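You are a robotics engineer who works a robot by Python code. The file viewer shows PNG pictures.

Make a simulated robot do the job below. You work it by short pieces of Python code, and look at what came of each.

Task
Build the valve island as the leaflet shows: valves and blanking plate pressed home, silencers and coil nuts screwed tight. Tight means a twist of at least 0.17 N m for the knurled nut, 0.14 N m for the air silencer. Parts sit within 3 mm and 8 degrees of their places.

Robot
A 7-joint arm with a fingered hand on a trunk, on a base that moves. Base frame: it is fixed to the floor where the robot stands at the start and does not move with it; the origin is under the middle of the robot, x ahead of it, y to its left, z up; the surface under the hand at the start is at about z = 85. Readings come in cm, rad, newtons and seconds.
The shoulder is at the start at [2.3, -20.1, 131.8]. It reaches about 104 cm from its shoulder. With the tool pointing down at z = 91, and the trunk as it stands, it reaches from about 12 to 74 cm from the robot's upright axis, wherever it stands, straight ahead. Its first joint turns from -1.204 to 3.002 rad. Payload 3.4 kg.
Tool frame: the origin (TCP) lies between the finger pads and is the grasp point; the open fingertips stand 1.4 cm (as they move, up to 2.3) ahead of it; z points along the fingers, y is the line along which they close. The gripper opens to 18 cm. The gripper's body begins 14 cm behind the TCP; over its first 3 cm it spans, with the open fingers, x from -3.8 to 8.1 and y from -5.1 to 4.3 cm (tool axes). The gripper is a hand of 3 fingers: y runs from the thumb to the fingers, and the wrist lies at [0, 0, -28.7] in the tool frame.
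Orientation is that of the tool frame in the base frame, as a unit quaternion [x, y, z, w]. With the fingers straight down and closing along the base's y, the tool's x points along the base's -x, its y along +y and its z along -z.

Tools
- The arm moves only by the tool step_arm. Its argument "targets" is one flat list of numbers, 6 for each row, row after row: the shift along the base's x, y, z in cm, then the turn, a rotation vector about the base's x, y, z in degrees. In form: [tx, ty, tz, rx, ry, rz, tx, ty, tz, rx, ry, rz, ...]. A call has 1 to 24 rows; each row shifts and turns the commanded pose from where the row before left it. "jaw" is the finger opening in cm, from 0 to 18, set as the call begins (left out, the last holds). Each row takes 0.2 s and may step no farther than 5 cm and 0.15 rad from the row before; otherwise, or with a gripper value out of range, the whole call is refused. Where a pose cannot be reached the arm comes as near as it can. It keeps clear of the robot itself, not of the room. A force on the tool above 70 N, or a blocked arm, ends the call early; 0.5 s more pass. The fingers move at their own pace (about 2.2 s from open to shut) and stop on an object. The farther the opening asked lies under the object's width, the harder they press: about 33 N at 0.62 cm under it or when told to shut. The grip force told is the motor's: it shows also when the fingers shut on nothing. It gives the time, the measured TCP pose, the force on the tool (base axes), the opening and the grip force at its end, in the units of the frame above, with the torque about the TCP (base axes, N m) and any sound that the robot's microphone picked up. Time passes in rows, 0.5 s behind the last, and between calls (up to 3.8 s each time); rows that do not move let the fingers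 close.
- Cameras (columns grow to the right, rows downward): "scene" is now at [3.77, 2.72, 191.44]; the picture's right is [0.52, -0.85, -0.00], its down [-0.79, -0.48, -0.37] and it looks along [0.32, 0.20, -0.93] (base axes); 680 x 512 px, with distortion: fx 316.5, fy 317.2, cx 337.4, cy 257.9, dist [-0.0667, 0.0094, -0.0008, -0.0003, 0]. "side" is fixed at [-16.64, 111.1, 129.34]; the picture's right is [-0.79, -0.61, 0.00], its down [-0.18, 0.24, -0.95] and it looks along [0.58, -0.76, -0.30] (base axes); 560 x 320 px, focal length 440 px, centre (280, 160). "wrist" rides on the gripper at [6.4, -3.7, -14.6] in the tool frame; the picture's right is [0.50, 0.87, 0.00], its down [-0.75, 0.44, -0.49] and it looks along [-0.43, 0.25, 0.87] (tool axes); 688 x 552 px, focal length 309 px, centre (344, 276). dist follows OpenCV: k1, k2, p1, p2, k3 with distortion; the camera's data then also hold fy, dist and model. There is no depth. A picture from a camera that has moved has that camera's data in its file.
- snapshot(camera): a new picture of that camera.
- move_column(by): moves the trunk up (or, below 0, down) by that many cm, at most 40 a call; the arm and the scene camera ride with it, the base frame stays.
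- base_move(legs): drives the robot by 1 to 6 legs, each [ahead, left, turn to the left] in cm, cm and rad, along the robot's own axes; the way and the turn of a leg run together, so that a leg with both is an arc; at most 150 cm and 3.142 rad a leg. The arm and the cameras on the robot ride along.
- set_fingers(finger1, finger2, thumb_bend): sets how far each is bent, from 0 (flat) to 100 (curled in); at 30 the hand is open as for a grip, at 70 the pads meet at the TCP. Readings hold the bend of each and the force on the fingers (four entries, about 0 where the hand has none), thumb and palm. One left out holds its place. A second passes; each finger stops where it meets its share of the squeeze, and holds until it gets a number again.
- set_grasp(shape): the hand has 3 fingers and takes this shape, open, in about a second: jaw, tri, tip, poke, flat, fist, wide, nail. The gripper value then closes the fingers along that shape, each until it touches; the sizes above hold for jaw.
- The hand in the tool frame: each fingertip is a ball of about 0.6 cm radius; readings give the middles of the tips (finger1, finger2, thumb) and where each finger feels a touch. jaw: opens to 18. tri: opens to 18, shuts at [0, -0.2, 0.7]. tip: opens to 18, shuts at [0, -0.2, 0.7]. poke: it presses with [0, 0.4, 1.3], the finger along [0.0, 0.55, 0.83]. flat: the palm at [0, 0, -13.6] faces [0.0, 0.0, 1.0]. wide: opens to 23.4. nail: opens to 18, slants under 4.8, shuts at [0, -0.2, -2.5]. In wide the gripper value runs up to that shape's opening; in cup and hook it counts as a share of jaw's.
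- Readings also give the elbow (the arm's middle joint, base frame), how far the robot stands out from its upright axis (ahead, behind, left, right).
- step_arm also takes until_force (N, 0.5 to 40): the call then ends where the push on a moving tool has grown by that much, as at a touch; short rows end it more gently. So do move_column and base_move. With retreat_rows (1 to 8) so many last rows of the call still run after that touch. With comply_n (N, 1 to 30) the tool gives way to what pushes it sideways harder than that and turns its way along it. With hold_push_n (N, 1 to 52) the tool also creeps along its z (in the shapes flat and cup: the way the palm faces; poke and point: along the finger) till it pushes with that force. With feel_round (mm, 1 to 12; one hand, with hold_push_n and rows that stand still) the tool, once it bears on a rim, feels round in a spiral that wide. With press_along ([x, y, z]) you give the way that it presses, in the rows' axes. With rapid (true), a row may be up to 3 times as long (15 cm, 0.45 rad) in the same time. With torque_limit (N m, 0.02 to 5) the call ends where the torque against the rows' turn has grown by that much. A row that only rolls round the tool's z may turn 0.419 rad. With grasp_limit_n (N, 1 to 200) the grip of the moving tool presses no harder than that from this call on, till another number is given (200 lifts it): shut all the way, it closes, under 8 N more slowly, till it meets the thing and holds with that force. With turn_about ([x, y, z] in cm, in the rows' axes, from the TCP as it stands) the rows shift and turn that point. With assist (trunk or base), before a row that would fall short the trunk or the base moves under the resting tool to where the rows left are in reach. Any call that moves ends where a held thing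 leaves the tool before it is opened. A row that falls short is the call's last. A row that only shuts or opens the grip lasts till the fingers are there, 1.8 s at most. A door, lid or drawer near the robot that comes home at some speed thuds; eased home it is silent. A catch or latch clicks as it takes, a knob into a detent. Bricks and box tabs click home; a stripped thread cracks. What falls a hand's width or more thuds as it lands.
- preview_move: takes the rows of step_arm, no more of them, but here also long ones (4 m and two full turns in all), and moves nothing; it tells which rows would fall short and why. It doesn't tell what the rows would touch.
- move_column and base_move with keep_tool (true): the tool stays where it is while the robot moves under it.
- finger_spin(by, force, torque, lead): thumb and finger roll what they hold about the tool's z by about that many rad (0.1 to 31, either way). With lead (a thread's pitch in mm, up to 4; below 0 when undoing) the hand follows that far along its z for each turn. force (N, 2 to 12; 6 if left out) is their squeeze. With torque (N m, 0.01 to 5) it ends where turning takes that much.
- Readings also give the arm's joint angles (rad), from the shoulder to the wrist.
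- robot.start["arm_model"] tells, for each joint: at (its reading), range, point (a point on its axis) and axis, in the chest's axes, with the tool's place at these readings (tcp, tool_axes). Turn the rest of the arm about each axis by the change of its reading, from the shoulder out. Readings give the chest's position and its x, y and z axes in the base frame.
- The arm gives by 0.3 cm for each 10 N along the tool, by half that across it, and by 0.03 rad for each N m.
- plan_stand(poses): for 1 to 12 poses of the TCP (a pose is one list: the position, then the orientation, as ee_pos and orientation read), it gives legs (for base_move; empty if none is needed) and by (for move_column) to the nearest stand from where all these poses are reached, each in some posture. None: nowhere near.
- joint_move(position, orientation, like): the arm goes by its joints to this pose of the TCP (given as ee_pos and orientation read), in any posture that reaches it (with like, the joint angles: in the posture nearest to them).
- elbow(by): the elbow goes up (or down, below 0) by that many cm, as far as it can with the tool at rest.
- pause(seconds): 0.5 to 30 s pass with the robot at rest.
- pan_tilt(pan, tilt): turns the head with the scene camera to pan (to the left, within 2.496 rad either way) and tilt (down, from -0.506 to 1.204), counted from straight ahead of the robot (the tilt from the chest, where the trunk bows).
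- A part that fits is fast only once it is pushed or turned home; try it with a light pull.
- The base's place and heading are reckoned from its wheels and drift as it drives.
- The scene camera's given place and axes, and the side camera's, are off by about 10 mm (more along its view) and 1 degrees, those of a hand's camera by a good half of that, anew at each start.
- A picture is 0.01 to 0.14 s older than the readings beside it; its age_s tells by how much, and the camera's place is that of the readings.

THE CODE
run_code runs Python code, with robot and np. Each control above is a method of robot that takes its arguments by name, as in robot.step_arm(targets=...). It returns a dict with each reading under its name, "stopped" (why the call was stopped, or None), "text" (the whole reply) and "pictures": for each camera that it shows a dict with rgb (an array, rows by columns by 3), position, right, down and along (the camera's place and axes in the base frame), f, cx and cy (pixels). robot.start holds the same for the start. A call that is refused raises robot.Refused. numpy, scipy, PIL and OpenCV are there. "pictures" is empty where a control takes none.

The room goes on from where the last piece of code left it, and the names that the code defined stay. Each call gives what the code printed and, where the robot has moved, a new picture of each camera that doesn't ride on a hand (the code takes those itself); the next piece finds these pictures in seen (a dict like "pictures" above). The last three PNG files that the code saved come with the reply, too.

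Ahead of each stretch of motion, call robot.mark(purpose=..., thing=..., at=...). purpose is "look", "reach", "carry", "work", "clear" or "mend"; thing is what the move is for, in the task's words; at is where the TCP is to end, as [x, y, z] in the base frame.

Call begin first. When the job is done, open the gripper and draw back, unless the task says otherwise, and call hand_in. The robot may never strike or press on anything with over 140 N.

Request:
begin()

```text
The code runs in /workdir/runs/start0.
time: 0.0
ee_pos: [58.98, -3.77, 107.86]
orientation: [0.0, 1.0, 0.001, -0.001]
wrist_force: [0.9, -0.5, 0.1]
moment: [0.0, -0.02, 0.0]
finger_gap: 17.98
grasp_force: 0.1
shape: jaw
bend: [30.0, 30.0, 30.0]
finger forces: [0.0, 0.0, 0.0, 0.0, 0.0, 0.0]
fingertips: [[8.31, 4.85, 0.74], [-8.32, 4.8, 0.69], [0.03, -9.61, 0.66]]
joint angles: [1.279, 0.344, -1.042, 1.696, 1.314, -2.014, -0.353]
elbow: [38.53, -30.5, 122.2]
trunk travel left (down, up): [-42.4, 11.9]
robot x, y, heading: [-0.11, 0.01, 0.001]
stands out: [68.2, 25.6, 23.8, 38.7]
chest position: [0.69, -0.32, 131.73]
chest axes: [[0.9999, 0.0, -0.0123], [0.0, 1.0, 0.0028], [0.0123, -0.0028, 0.9999]]
head pan, tilt: [0.548, 1.187]
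at 0 s; pictures: scene, side
```

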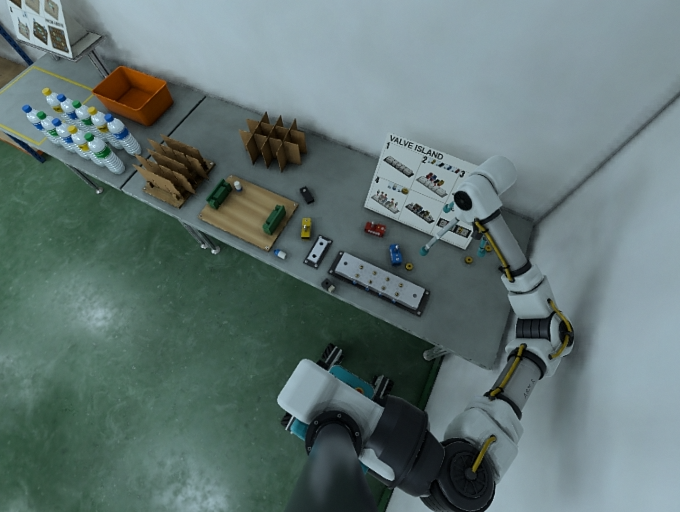

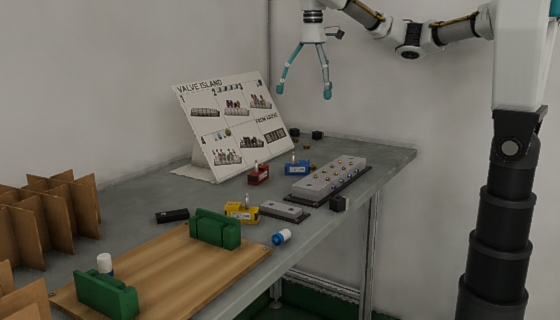

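```python
from PIL import Image
import cv2, os
print(os.getcwd())
print(robot.start.keys())
print(robot.start['arm_model'])
def save(p,name,box=None,k=1):
    im=Image.fromarray(p['rgb'] if isinstance(p,dict) else p)
    if box: im=im.crop(box)
    im=im.resize((int(im.width*k),int(im.height*k)),Image.LANCZOS); im.save(name)
P=robot.start['pictures']
for k,v in P.items(): print(k,{a:b for a,b in v.items() if a!='rgb'})
w=robot.snapshot(camera='wrist'); print(w['text'])
w0=w['pictures']['wrist']
print({a:b for a,b in w0.items() if a!='rgb'})
save(w0,'w.png',k=2)
save(P['scene'],'s.png',(260,110,520,340),5)
save(P['side'],'d.png',(140,50,420,260),5)
```

```text
/workdir/runs/start0
dict_keys(['stopped', 'text', 'time', 'ee_pos', 'orientation', 'wrist_force', 'moment', 'finger_gap', 'grasp_force', 'shape', 'bend', 'finger forces', 'fingertips', 'joint angles', 'elbow', 'trunk travel left (down, up)', 'robot x, y, heading', 'stands out', 'chest position', 'chest axes', 'head pan, tilt', 'pictures', 'arm_model'])
{'at': [1.27968, 0.34418, -1.04144, 1.69663, 1.31458, -2.01411, -0.35291], 'range': [[-1.15192, 2.96706], [-0.40143, 2.56563], [-2.56563, 2.56563], [0.03491, 2.51327], [-2.86234, 2.86234], [-2.00713, 2.00713], [-3.00197, 3.00197]], 'point': [[1.55, -12.24, 0.09], [1.55, -19.73, 0.11], [11.97, -23.63, -2.96], [37.64, -30.13, -8.85], [44.16, -21.23, -4.66], [57.78, -3.0, 5.82], [57.86, -3.03, 0.32]], 'axis': [[0.0, -1.0, 0.0028], [-0.2838, -0.0027, -0.9589], [0.9026, -0.3383, -0.2662], [0.0815, -0.473, 0.8773], [0.3061, 0.8496, 0.4296], [0.9382, -0.3458, 0.0153], [0.0146, -0.0046, -0.9999]], 'slides': [False, False, False, False, False, False, False], 'tcp': [58.2, -3.13, -22.9], 'tool_axes': [[-0.9999, 0.0001, -0.0146], [0.0002, 1.0, -0.0046], [0.0146, -0.0046, -0.9999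]]}
scene {'position': array([  3.77,   2.72, 191.44]), 'right': array([ 0.5208, -0.8537, -0.0041]), 'down': array([-0.793 , -0.482 , -0.3726]), 'along': array([ 0.3161,  0.1973, -0.928 ]), 'f': 316.5, 'cx': 337.4, 'cy': 257.9, 'fy': 317.2, 'dist': array([-0.0667,  0.0094, -0.0008, -0.0003,  0.    ]), 'model': 'radial', 'age_s': 0.027}
wrist {'position': array([ 52.7 ,  -7.45, 122.32]), 'right': array([-5.001e-01,  8.660e-01, -1.000e-04]), 'down': array([0.754 , 0.4355, 0.4918]), 'along': array([ 0.4259,  0.2458, -0.8707]), 'f': 308.8, 'cx': 344.0, 'cy': 276.0, 'age_s': 0.027}
side {'position': array([-16.64, 111.1 , 129.34]), 'right': array([-0.793 , -0.6092,  0.    ]), 'down': array([-0.1839,  0.2394, -0.9533]), 'along': array([ 0.5808, -0.756 , -0.3019]), 'f': 439.6, 'cx': 280.0, 'cy': 160.0, 'age_s': 0.051}
taken
{'position': array([ 52.7 ,  -7.45, 122.32]), 'right': array([-5.001e-01,  8.660e-01, -1.000e-04]), 'down': array([0.754 , 0.4355, 0.4918]), 'along': array([ 0.4259,  0.2458, -0.8707]), 'f': 308.8, 'cx': 344.0, 'cy': 276.0, 'age_s': 0.027}
at 0 s; pictures: w.png, s.png, d.png
```

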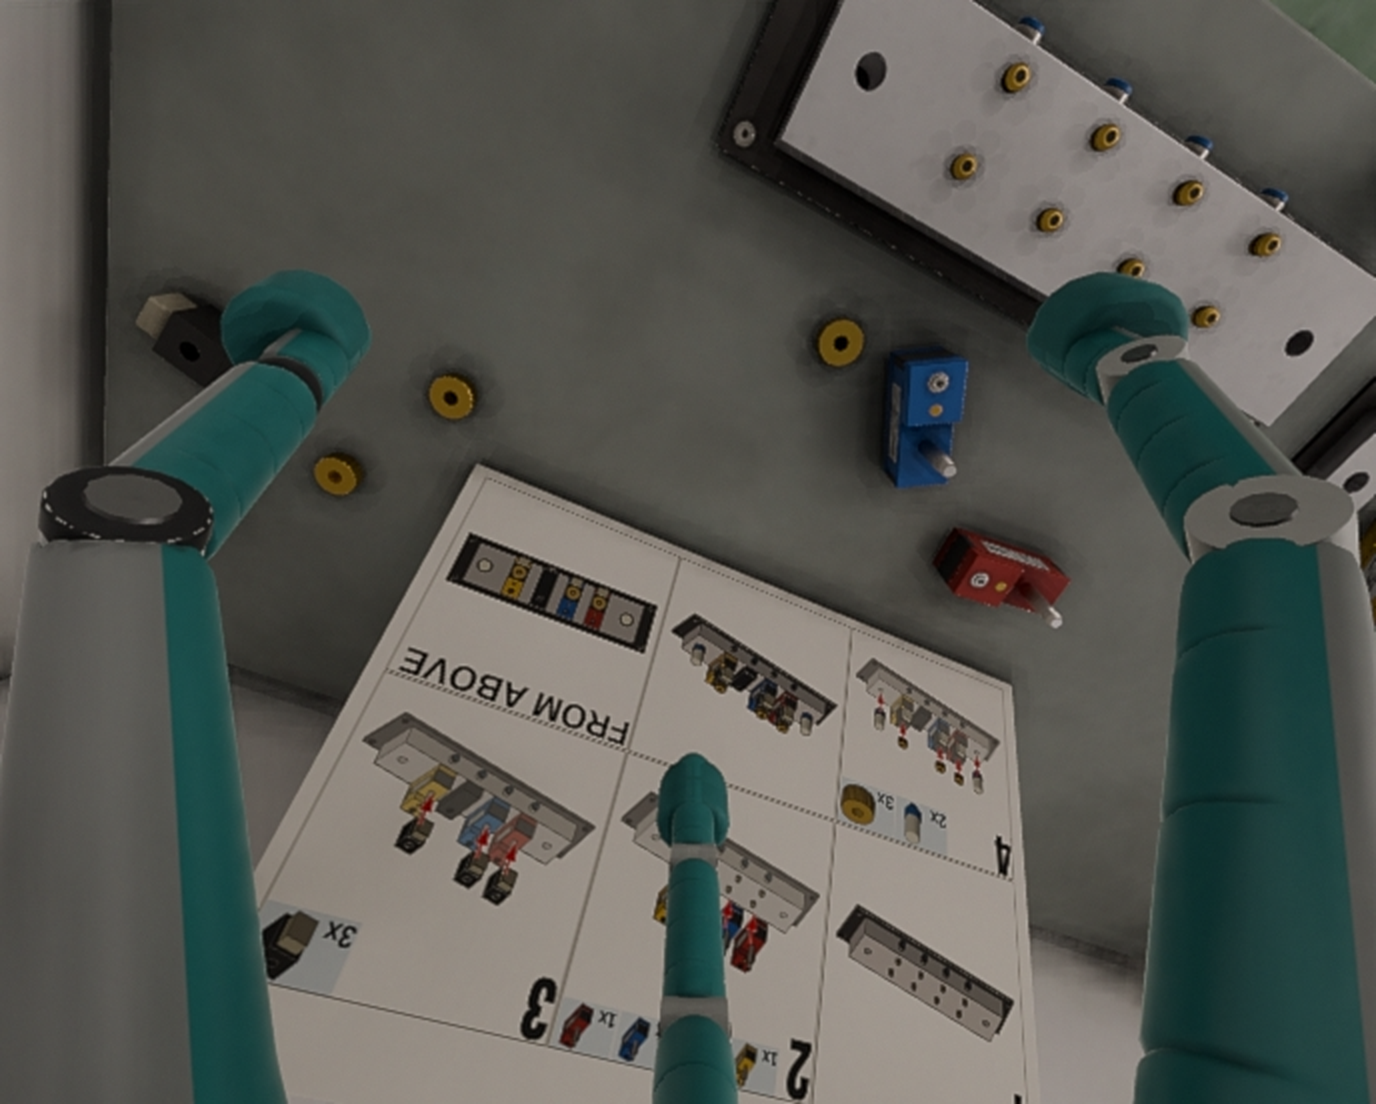

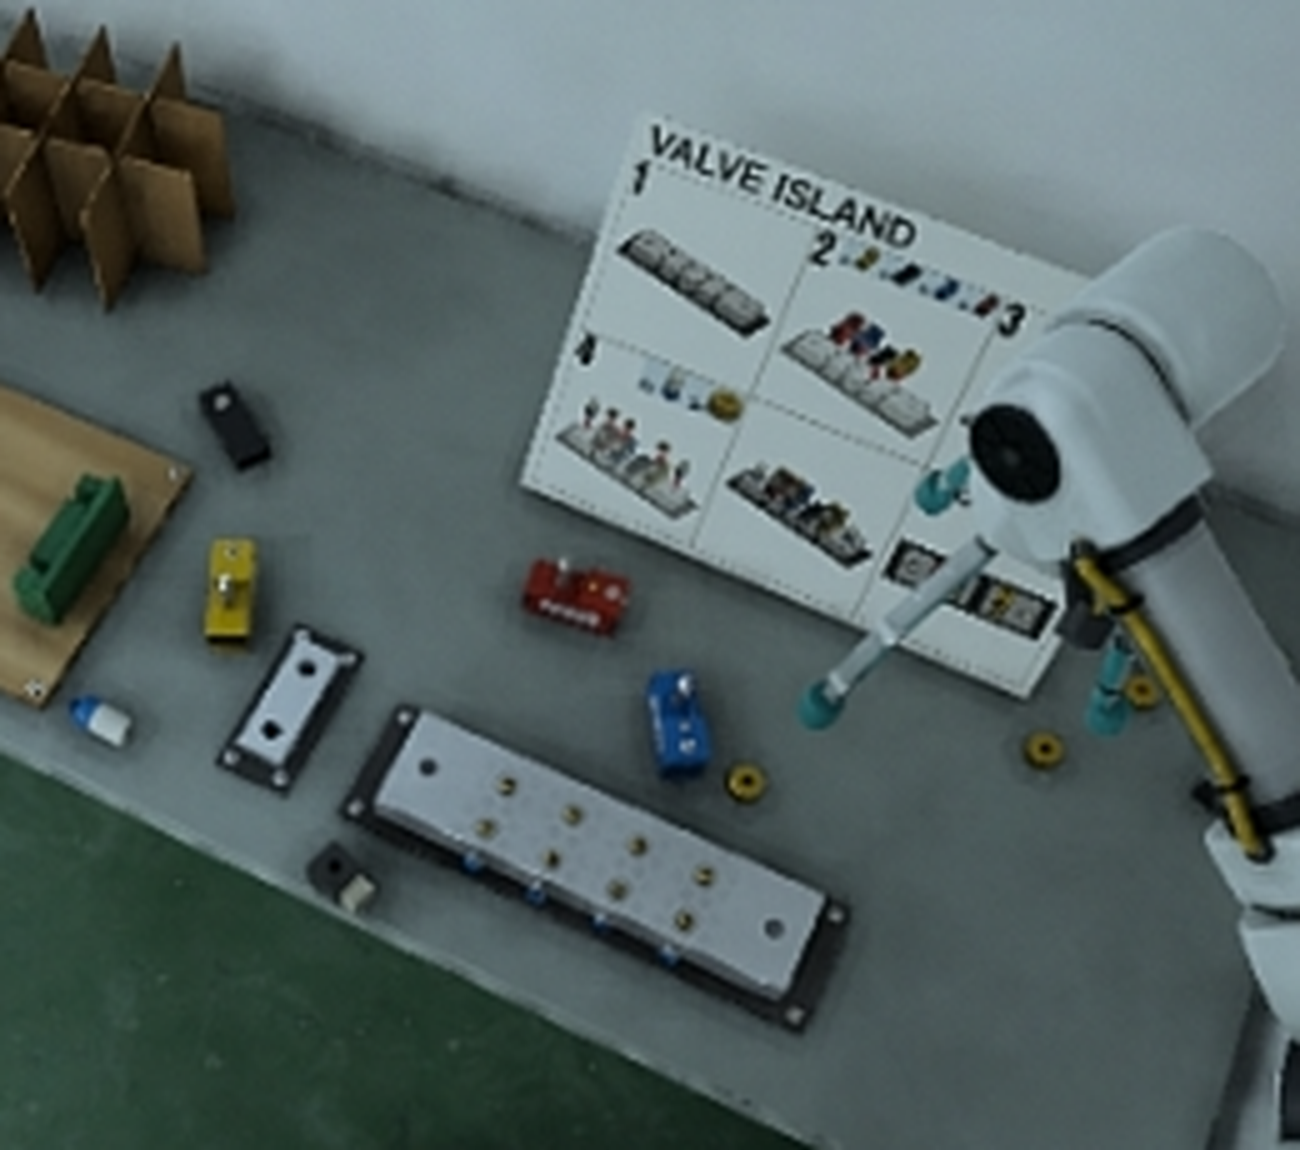

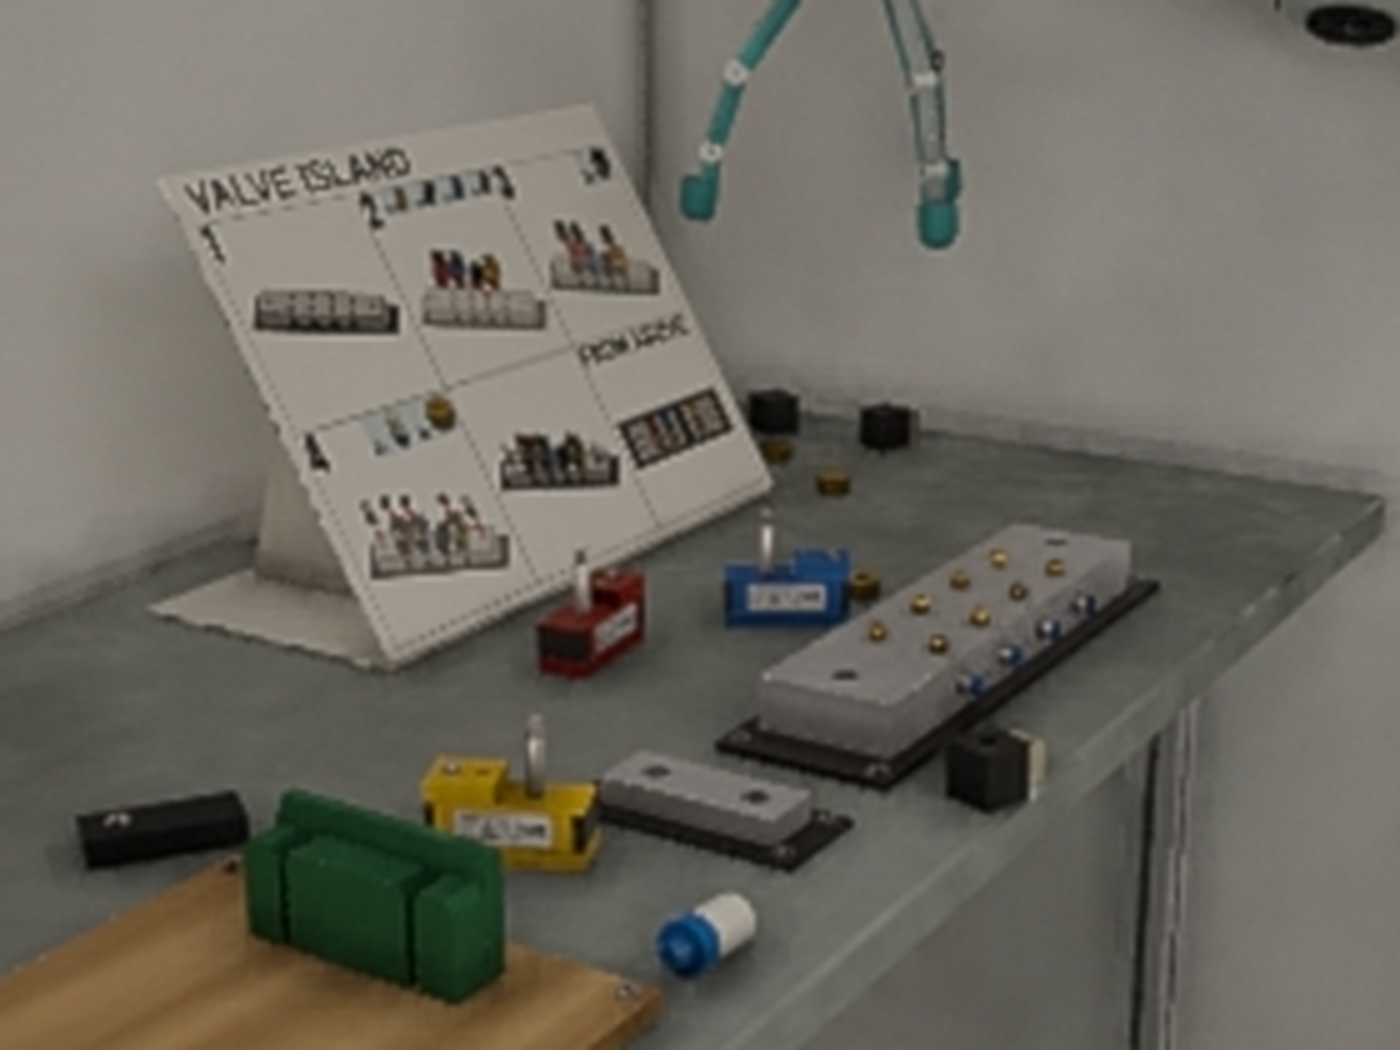

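```python
ims=[robot.snapshot(camera='wrist')['pictures']['wrist']['rgb'].astype(float) for i in range(6)]
wa=np.mean(ims,0).astype(np.uint8)
ims=[robot.snapshot(camera='scene')['pictures']['scene']['rgb'].astype(float) for i in range(6)]
sa=np.mean(ims,0).astype(np.uint8)
ims=[robot.snapshot(camera='side')['pictures']['side']['rgb'].astype(float) for i in range(6)]
da=np.mean(ims,0).astype(np.uint8)
def rot(a,box,k,ang,name,gain=1.5):
    im=Image.fromarray(np.clip(a*gain,0,255).astype(np.uint8)).crop(box)
    im=im.resize((im.width*k,im.height*k),Image.BICUBIC).rotate(ang,Image.BICUBIC,expand=False); im.save(name)
rot(wa,(190,235,370,365),8,180+20,'a.png')
rot(wa,(320,290,520,440),7,180+20,'b.png')
rot(wa,(120,340,440,552),5,180,'c.png')
```

```text
at 0 s; pictures: a.png, b.png, c.png
```

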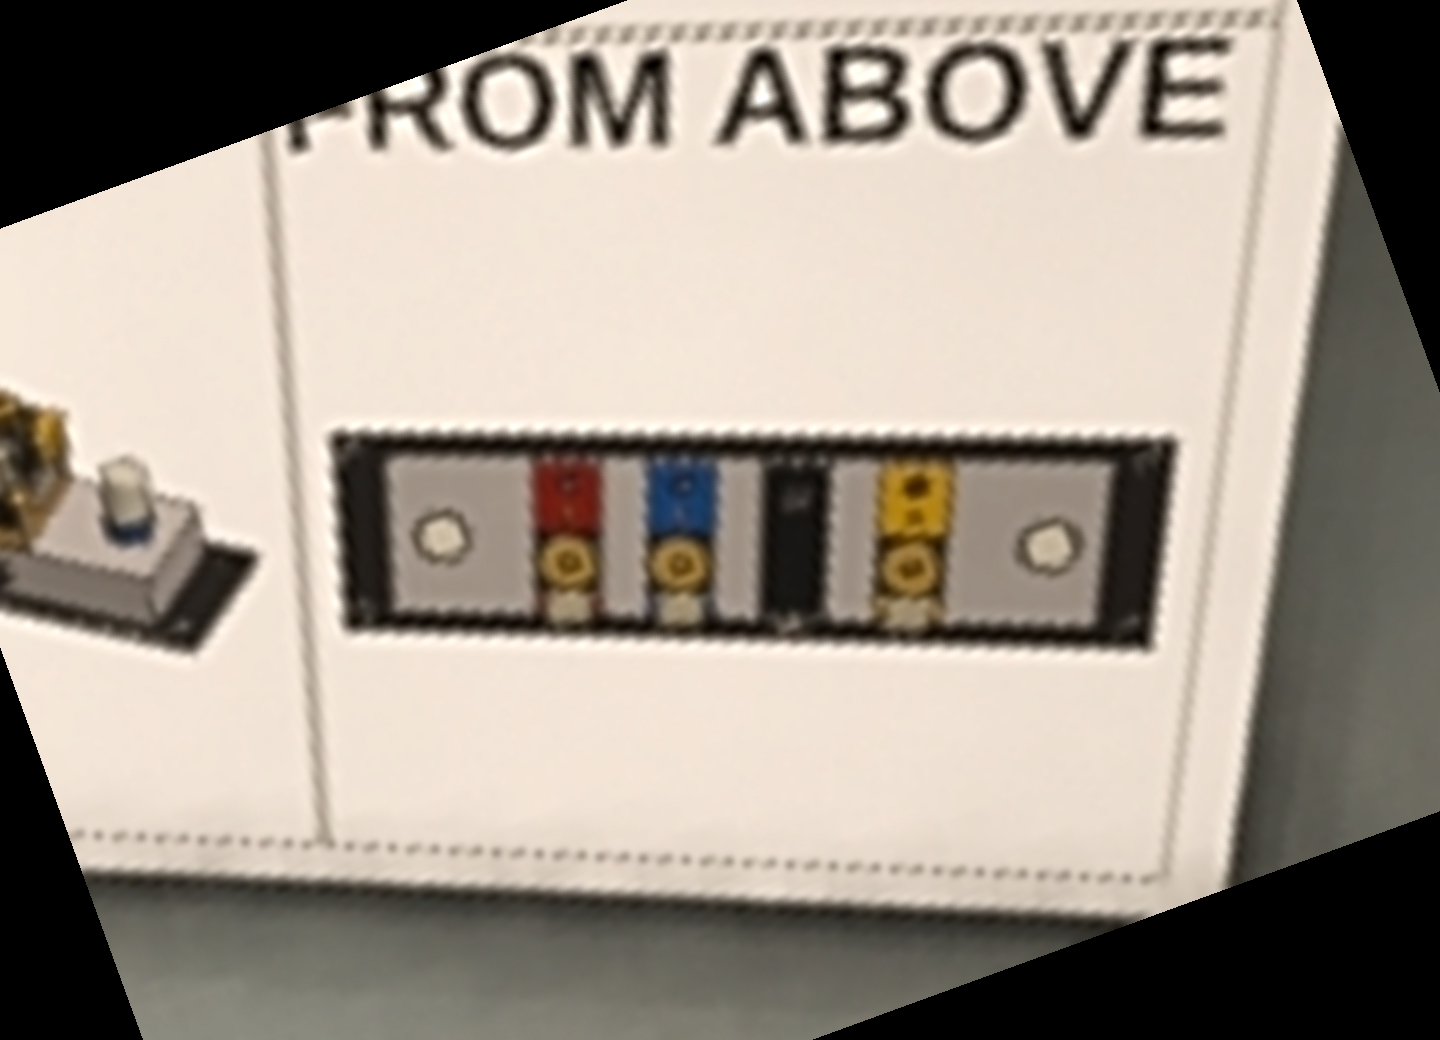

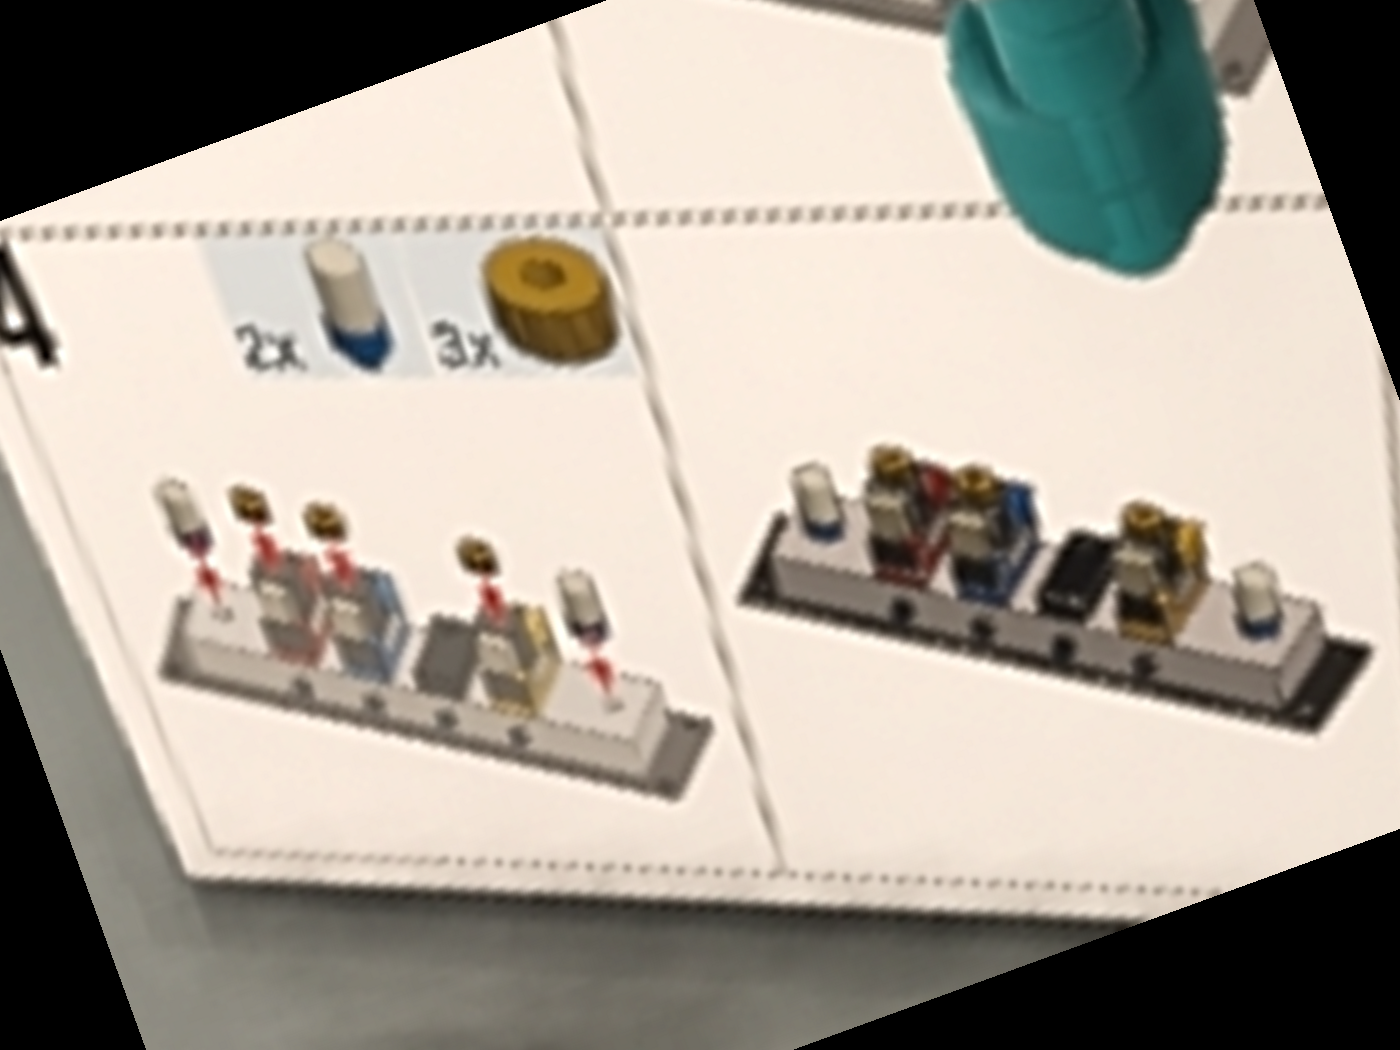

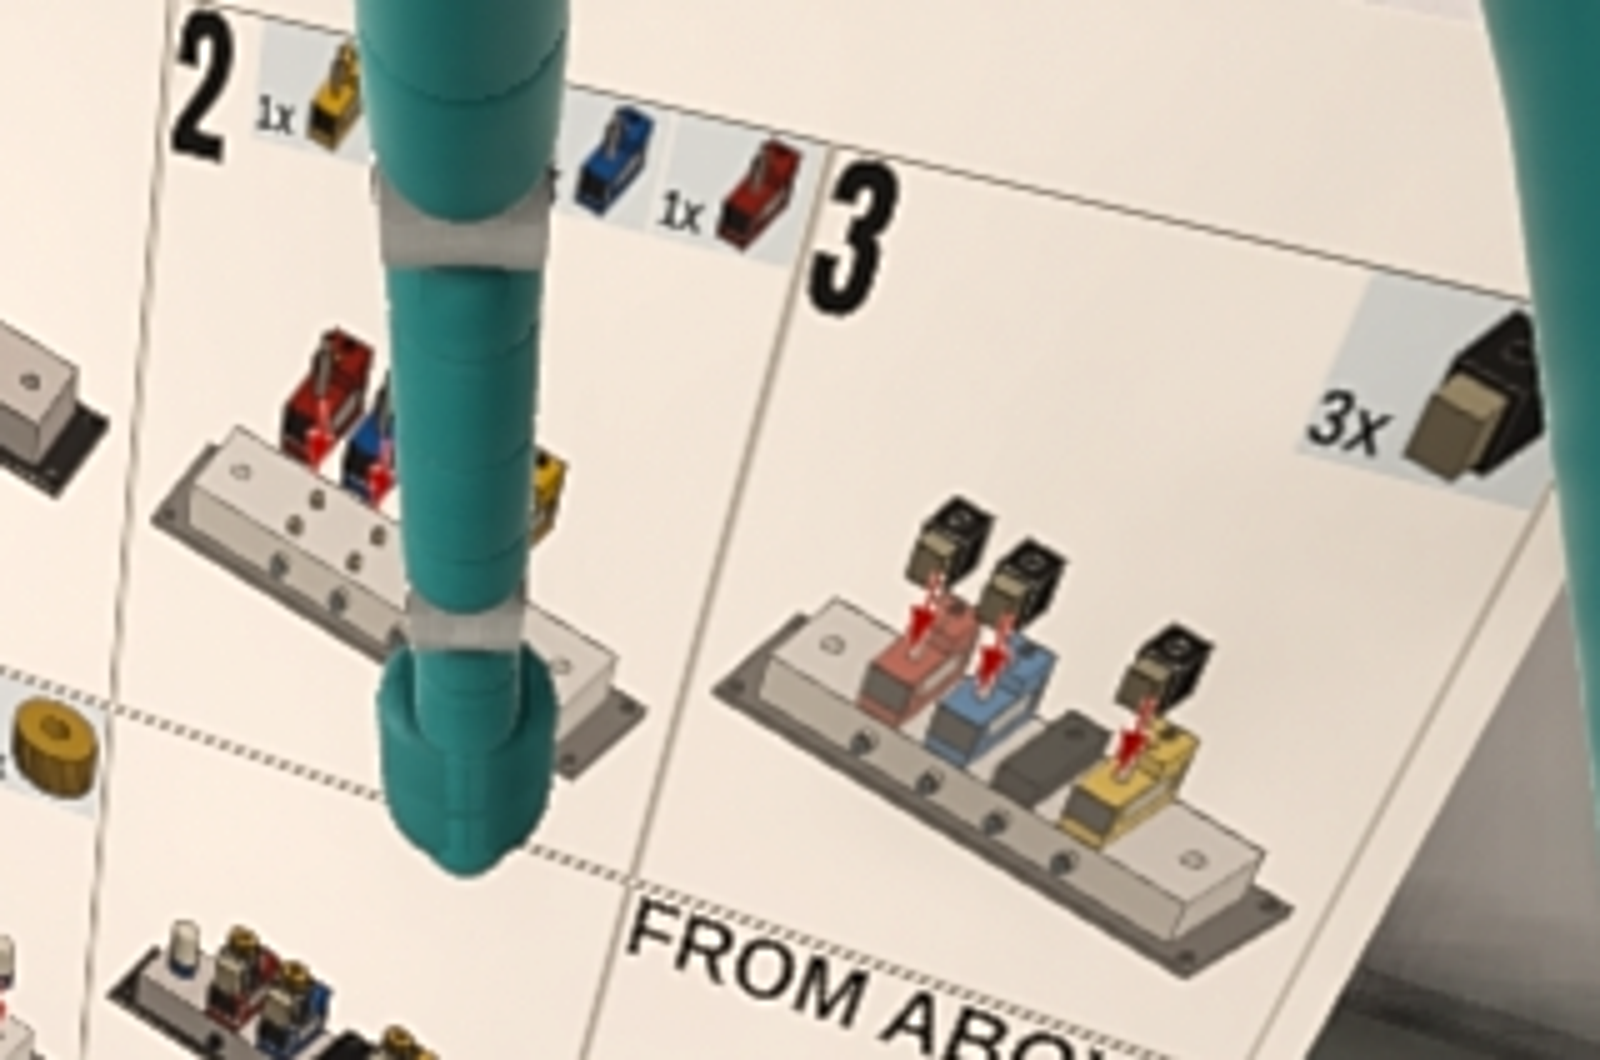

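```python
def zoom(a,box,k,name,gain=1.5,grid=10):
    from PIL import ImageDraw
    a=a['rgb'] if isinstance(a,dict) else a
    im=Image.fromarray(np.clip(a*float(gain),0,255).astype(np.uint8)).crop(box)
    im=im.resize((im.width*k,im.height*k),Image.BICUBIC)
    d=ImageDraw.Draw(im)
    if grid:
        for x in range((box[0]//grid+1)*grid,box[2],grid):
            X=(x-box[0]+.5)*k; d.line([(X,0),(X,8)],fill=(255,0,255)); d.text((X+2,8),str(x),fill=(255,0,255))
        for y in range((box[1]//grid+1)*grid,box[3],grid):
            Y=(y-box[1]+.5)*k; d.line([(0,Y),(8,Y)],fill=(255,0,255)); d.text((10,Y-5),str(y),fill=(255,0,255))
    im.save(name)
zoom(sa,(195,165,345,300),9,'a.png',1.7)
zoom(da,(40,190,360,320),5,'b.png',1.7)
zoom(sa,(315,210,505,325),8,'c.png',1.7)
```

```text
at 0 s; pictures: a.png, b.png, c.png
```

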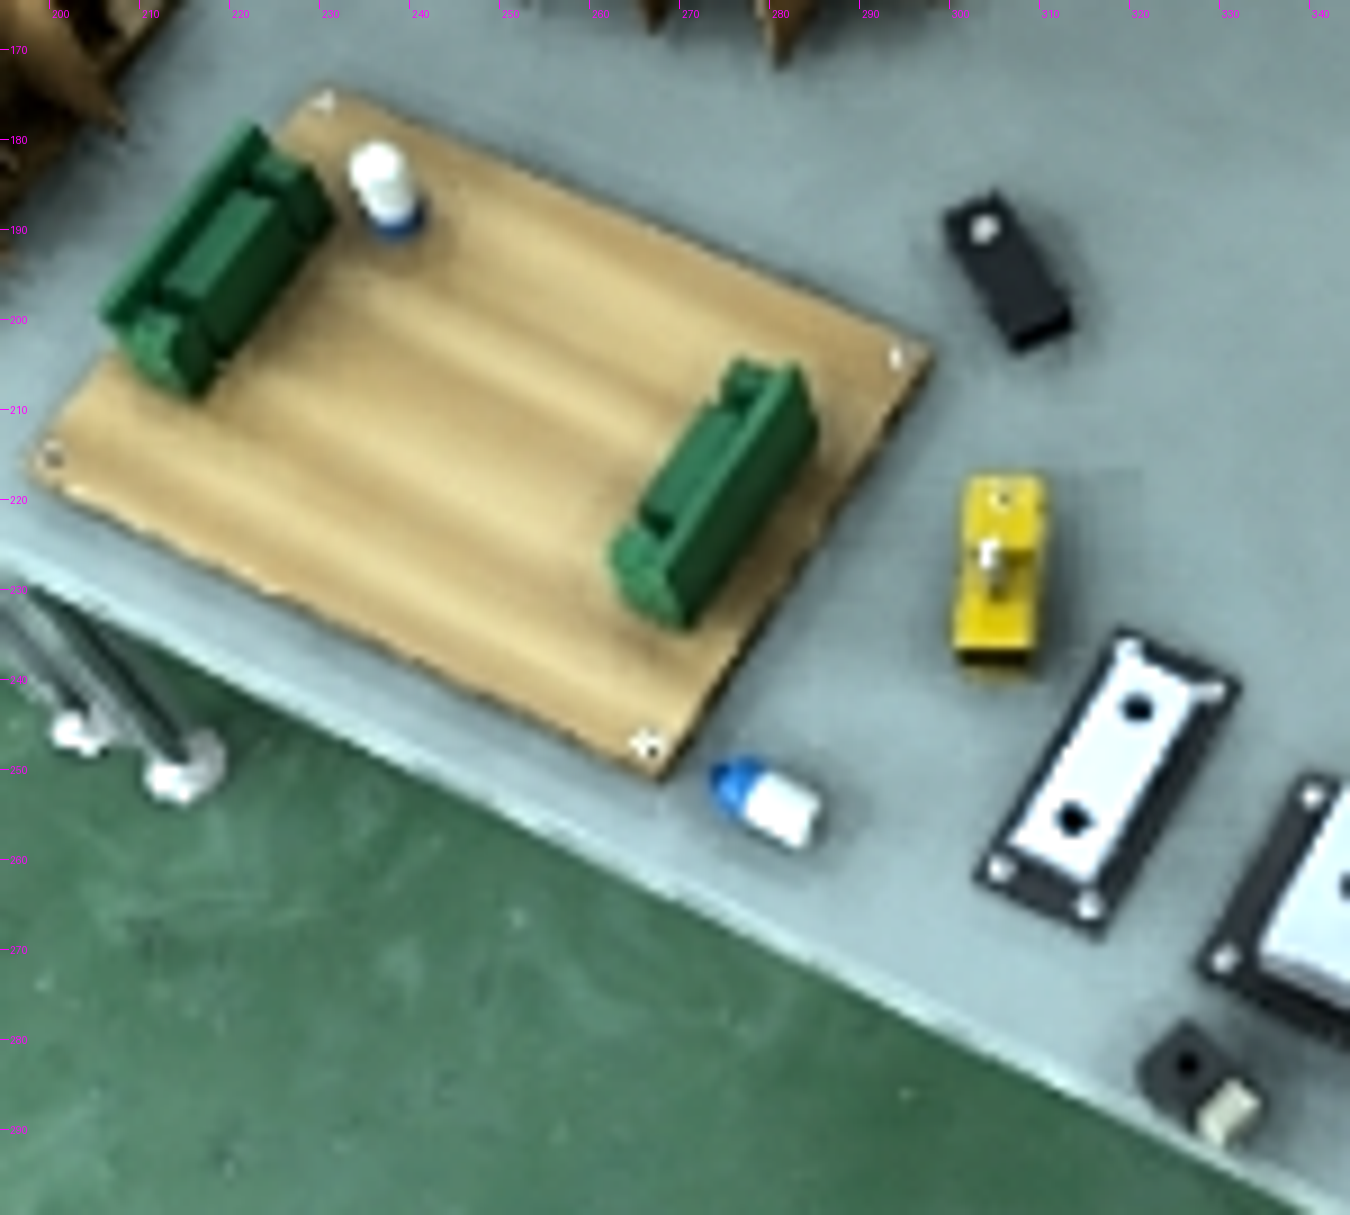

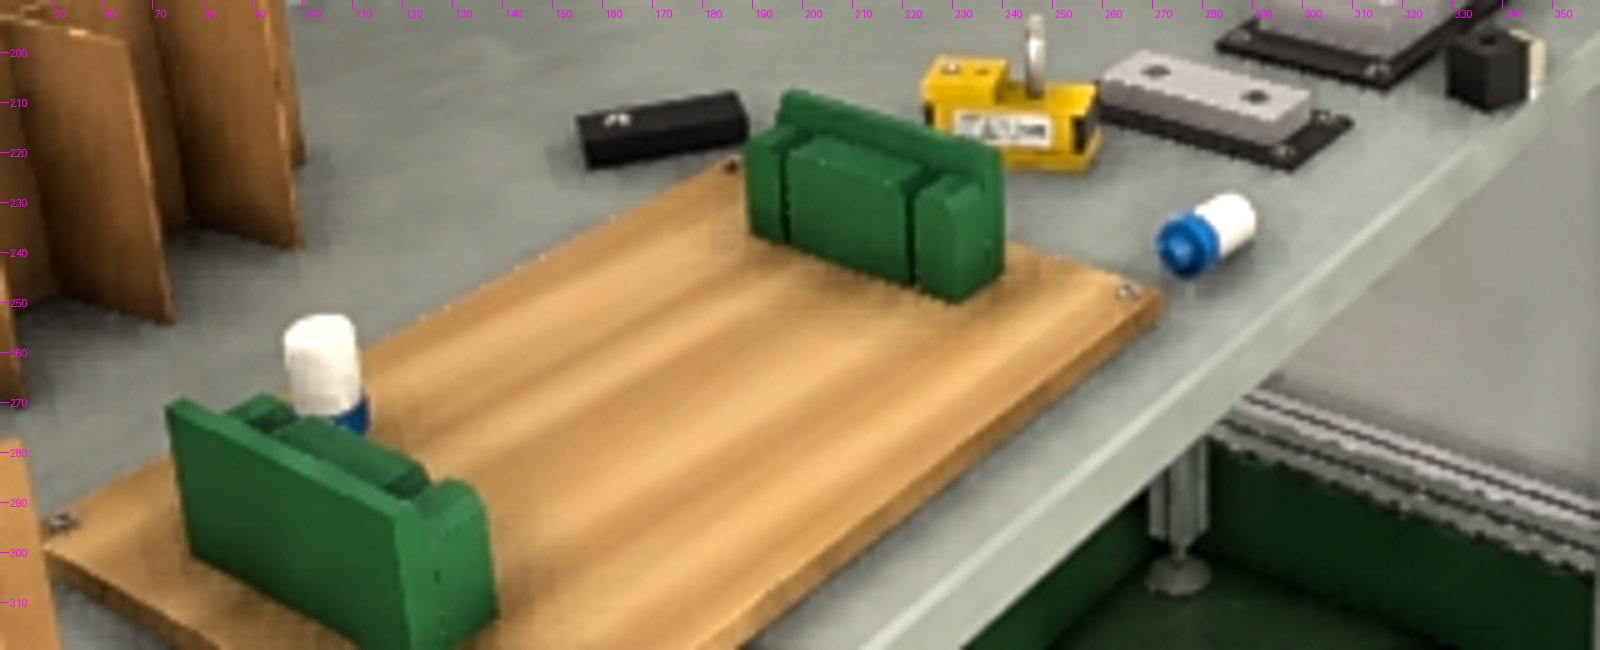

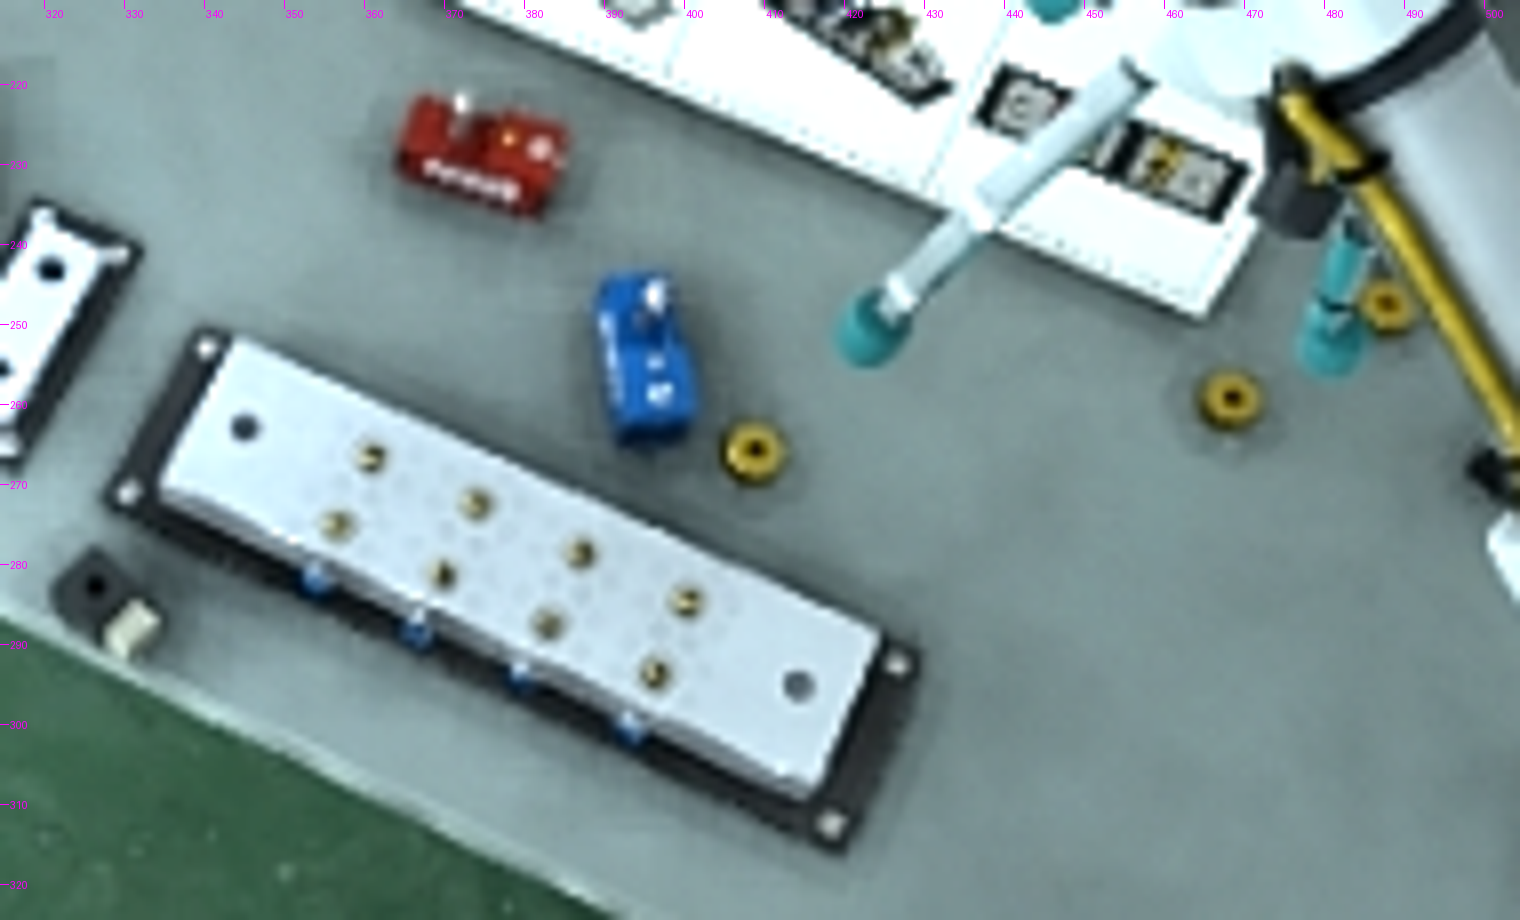

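```python
zoom(wa,(350,0,688,230),4,'a.png',1.6,20)
zoom(wa,(390,150,560,330),8,'b.png',1.9)
zoom(da,(225,120,375,230),10,'c.png',1.7)
```

```text
at 0 s; pictures: a.png, b.png, c.png
```

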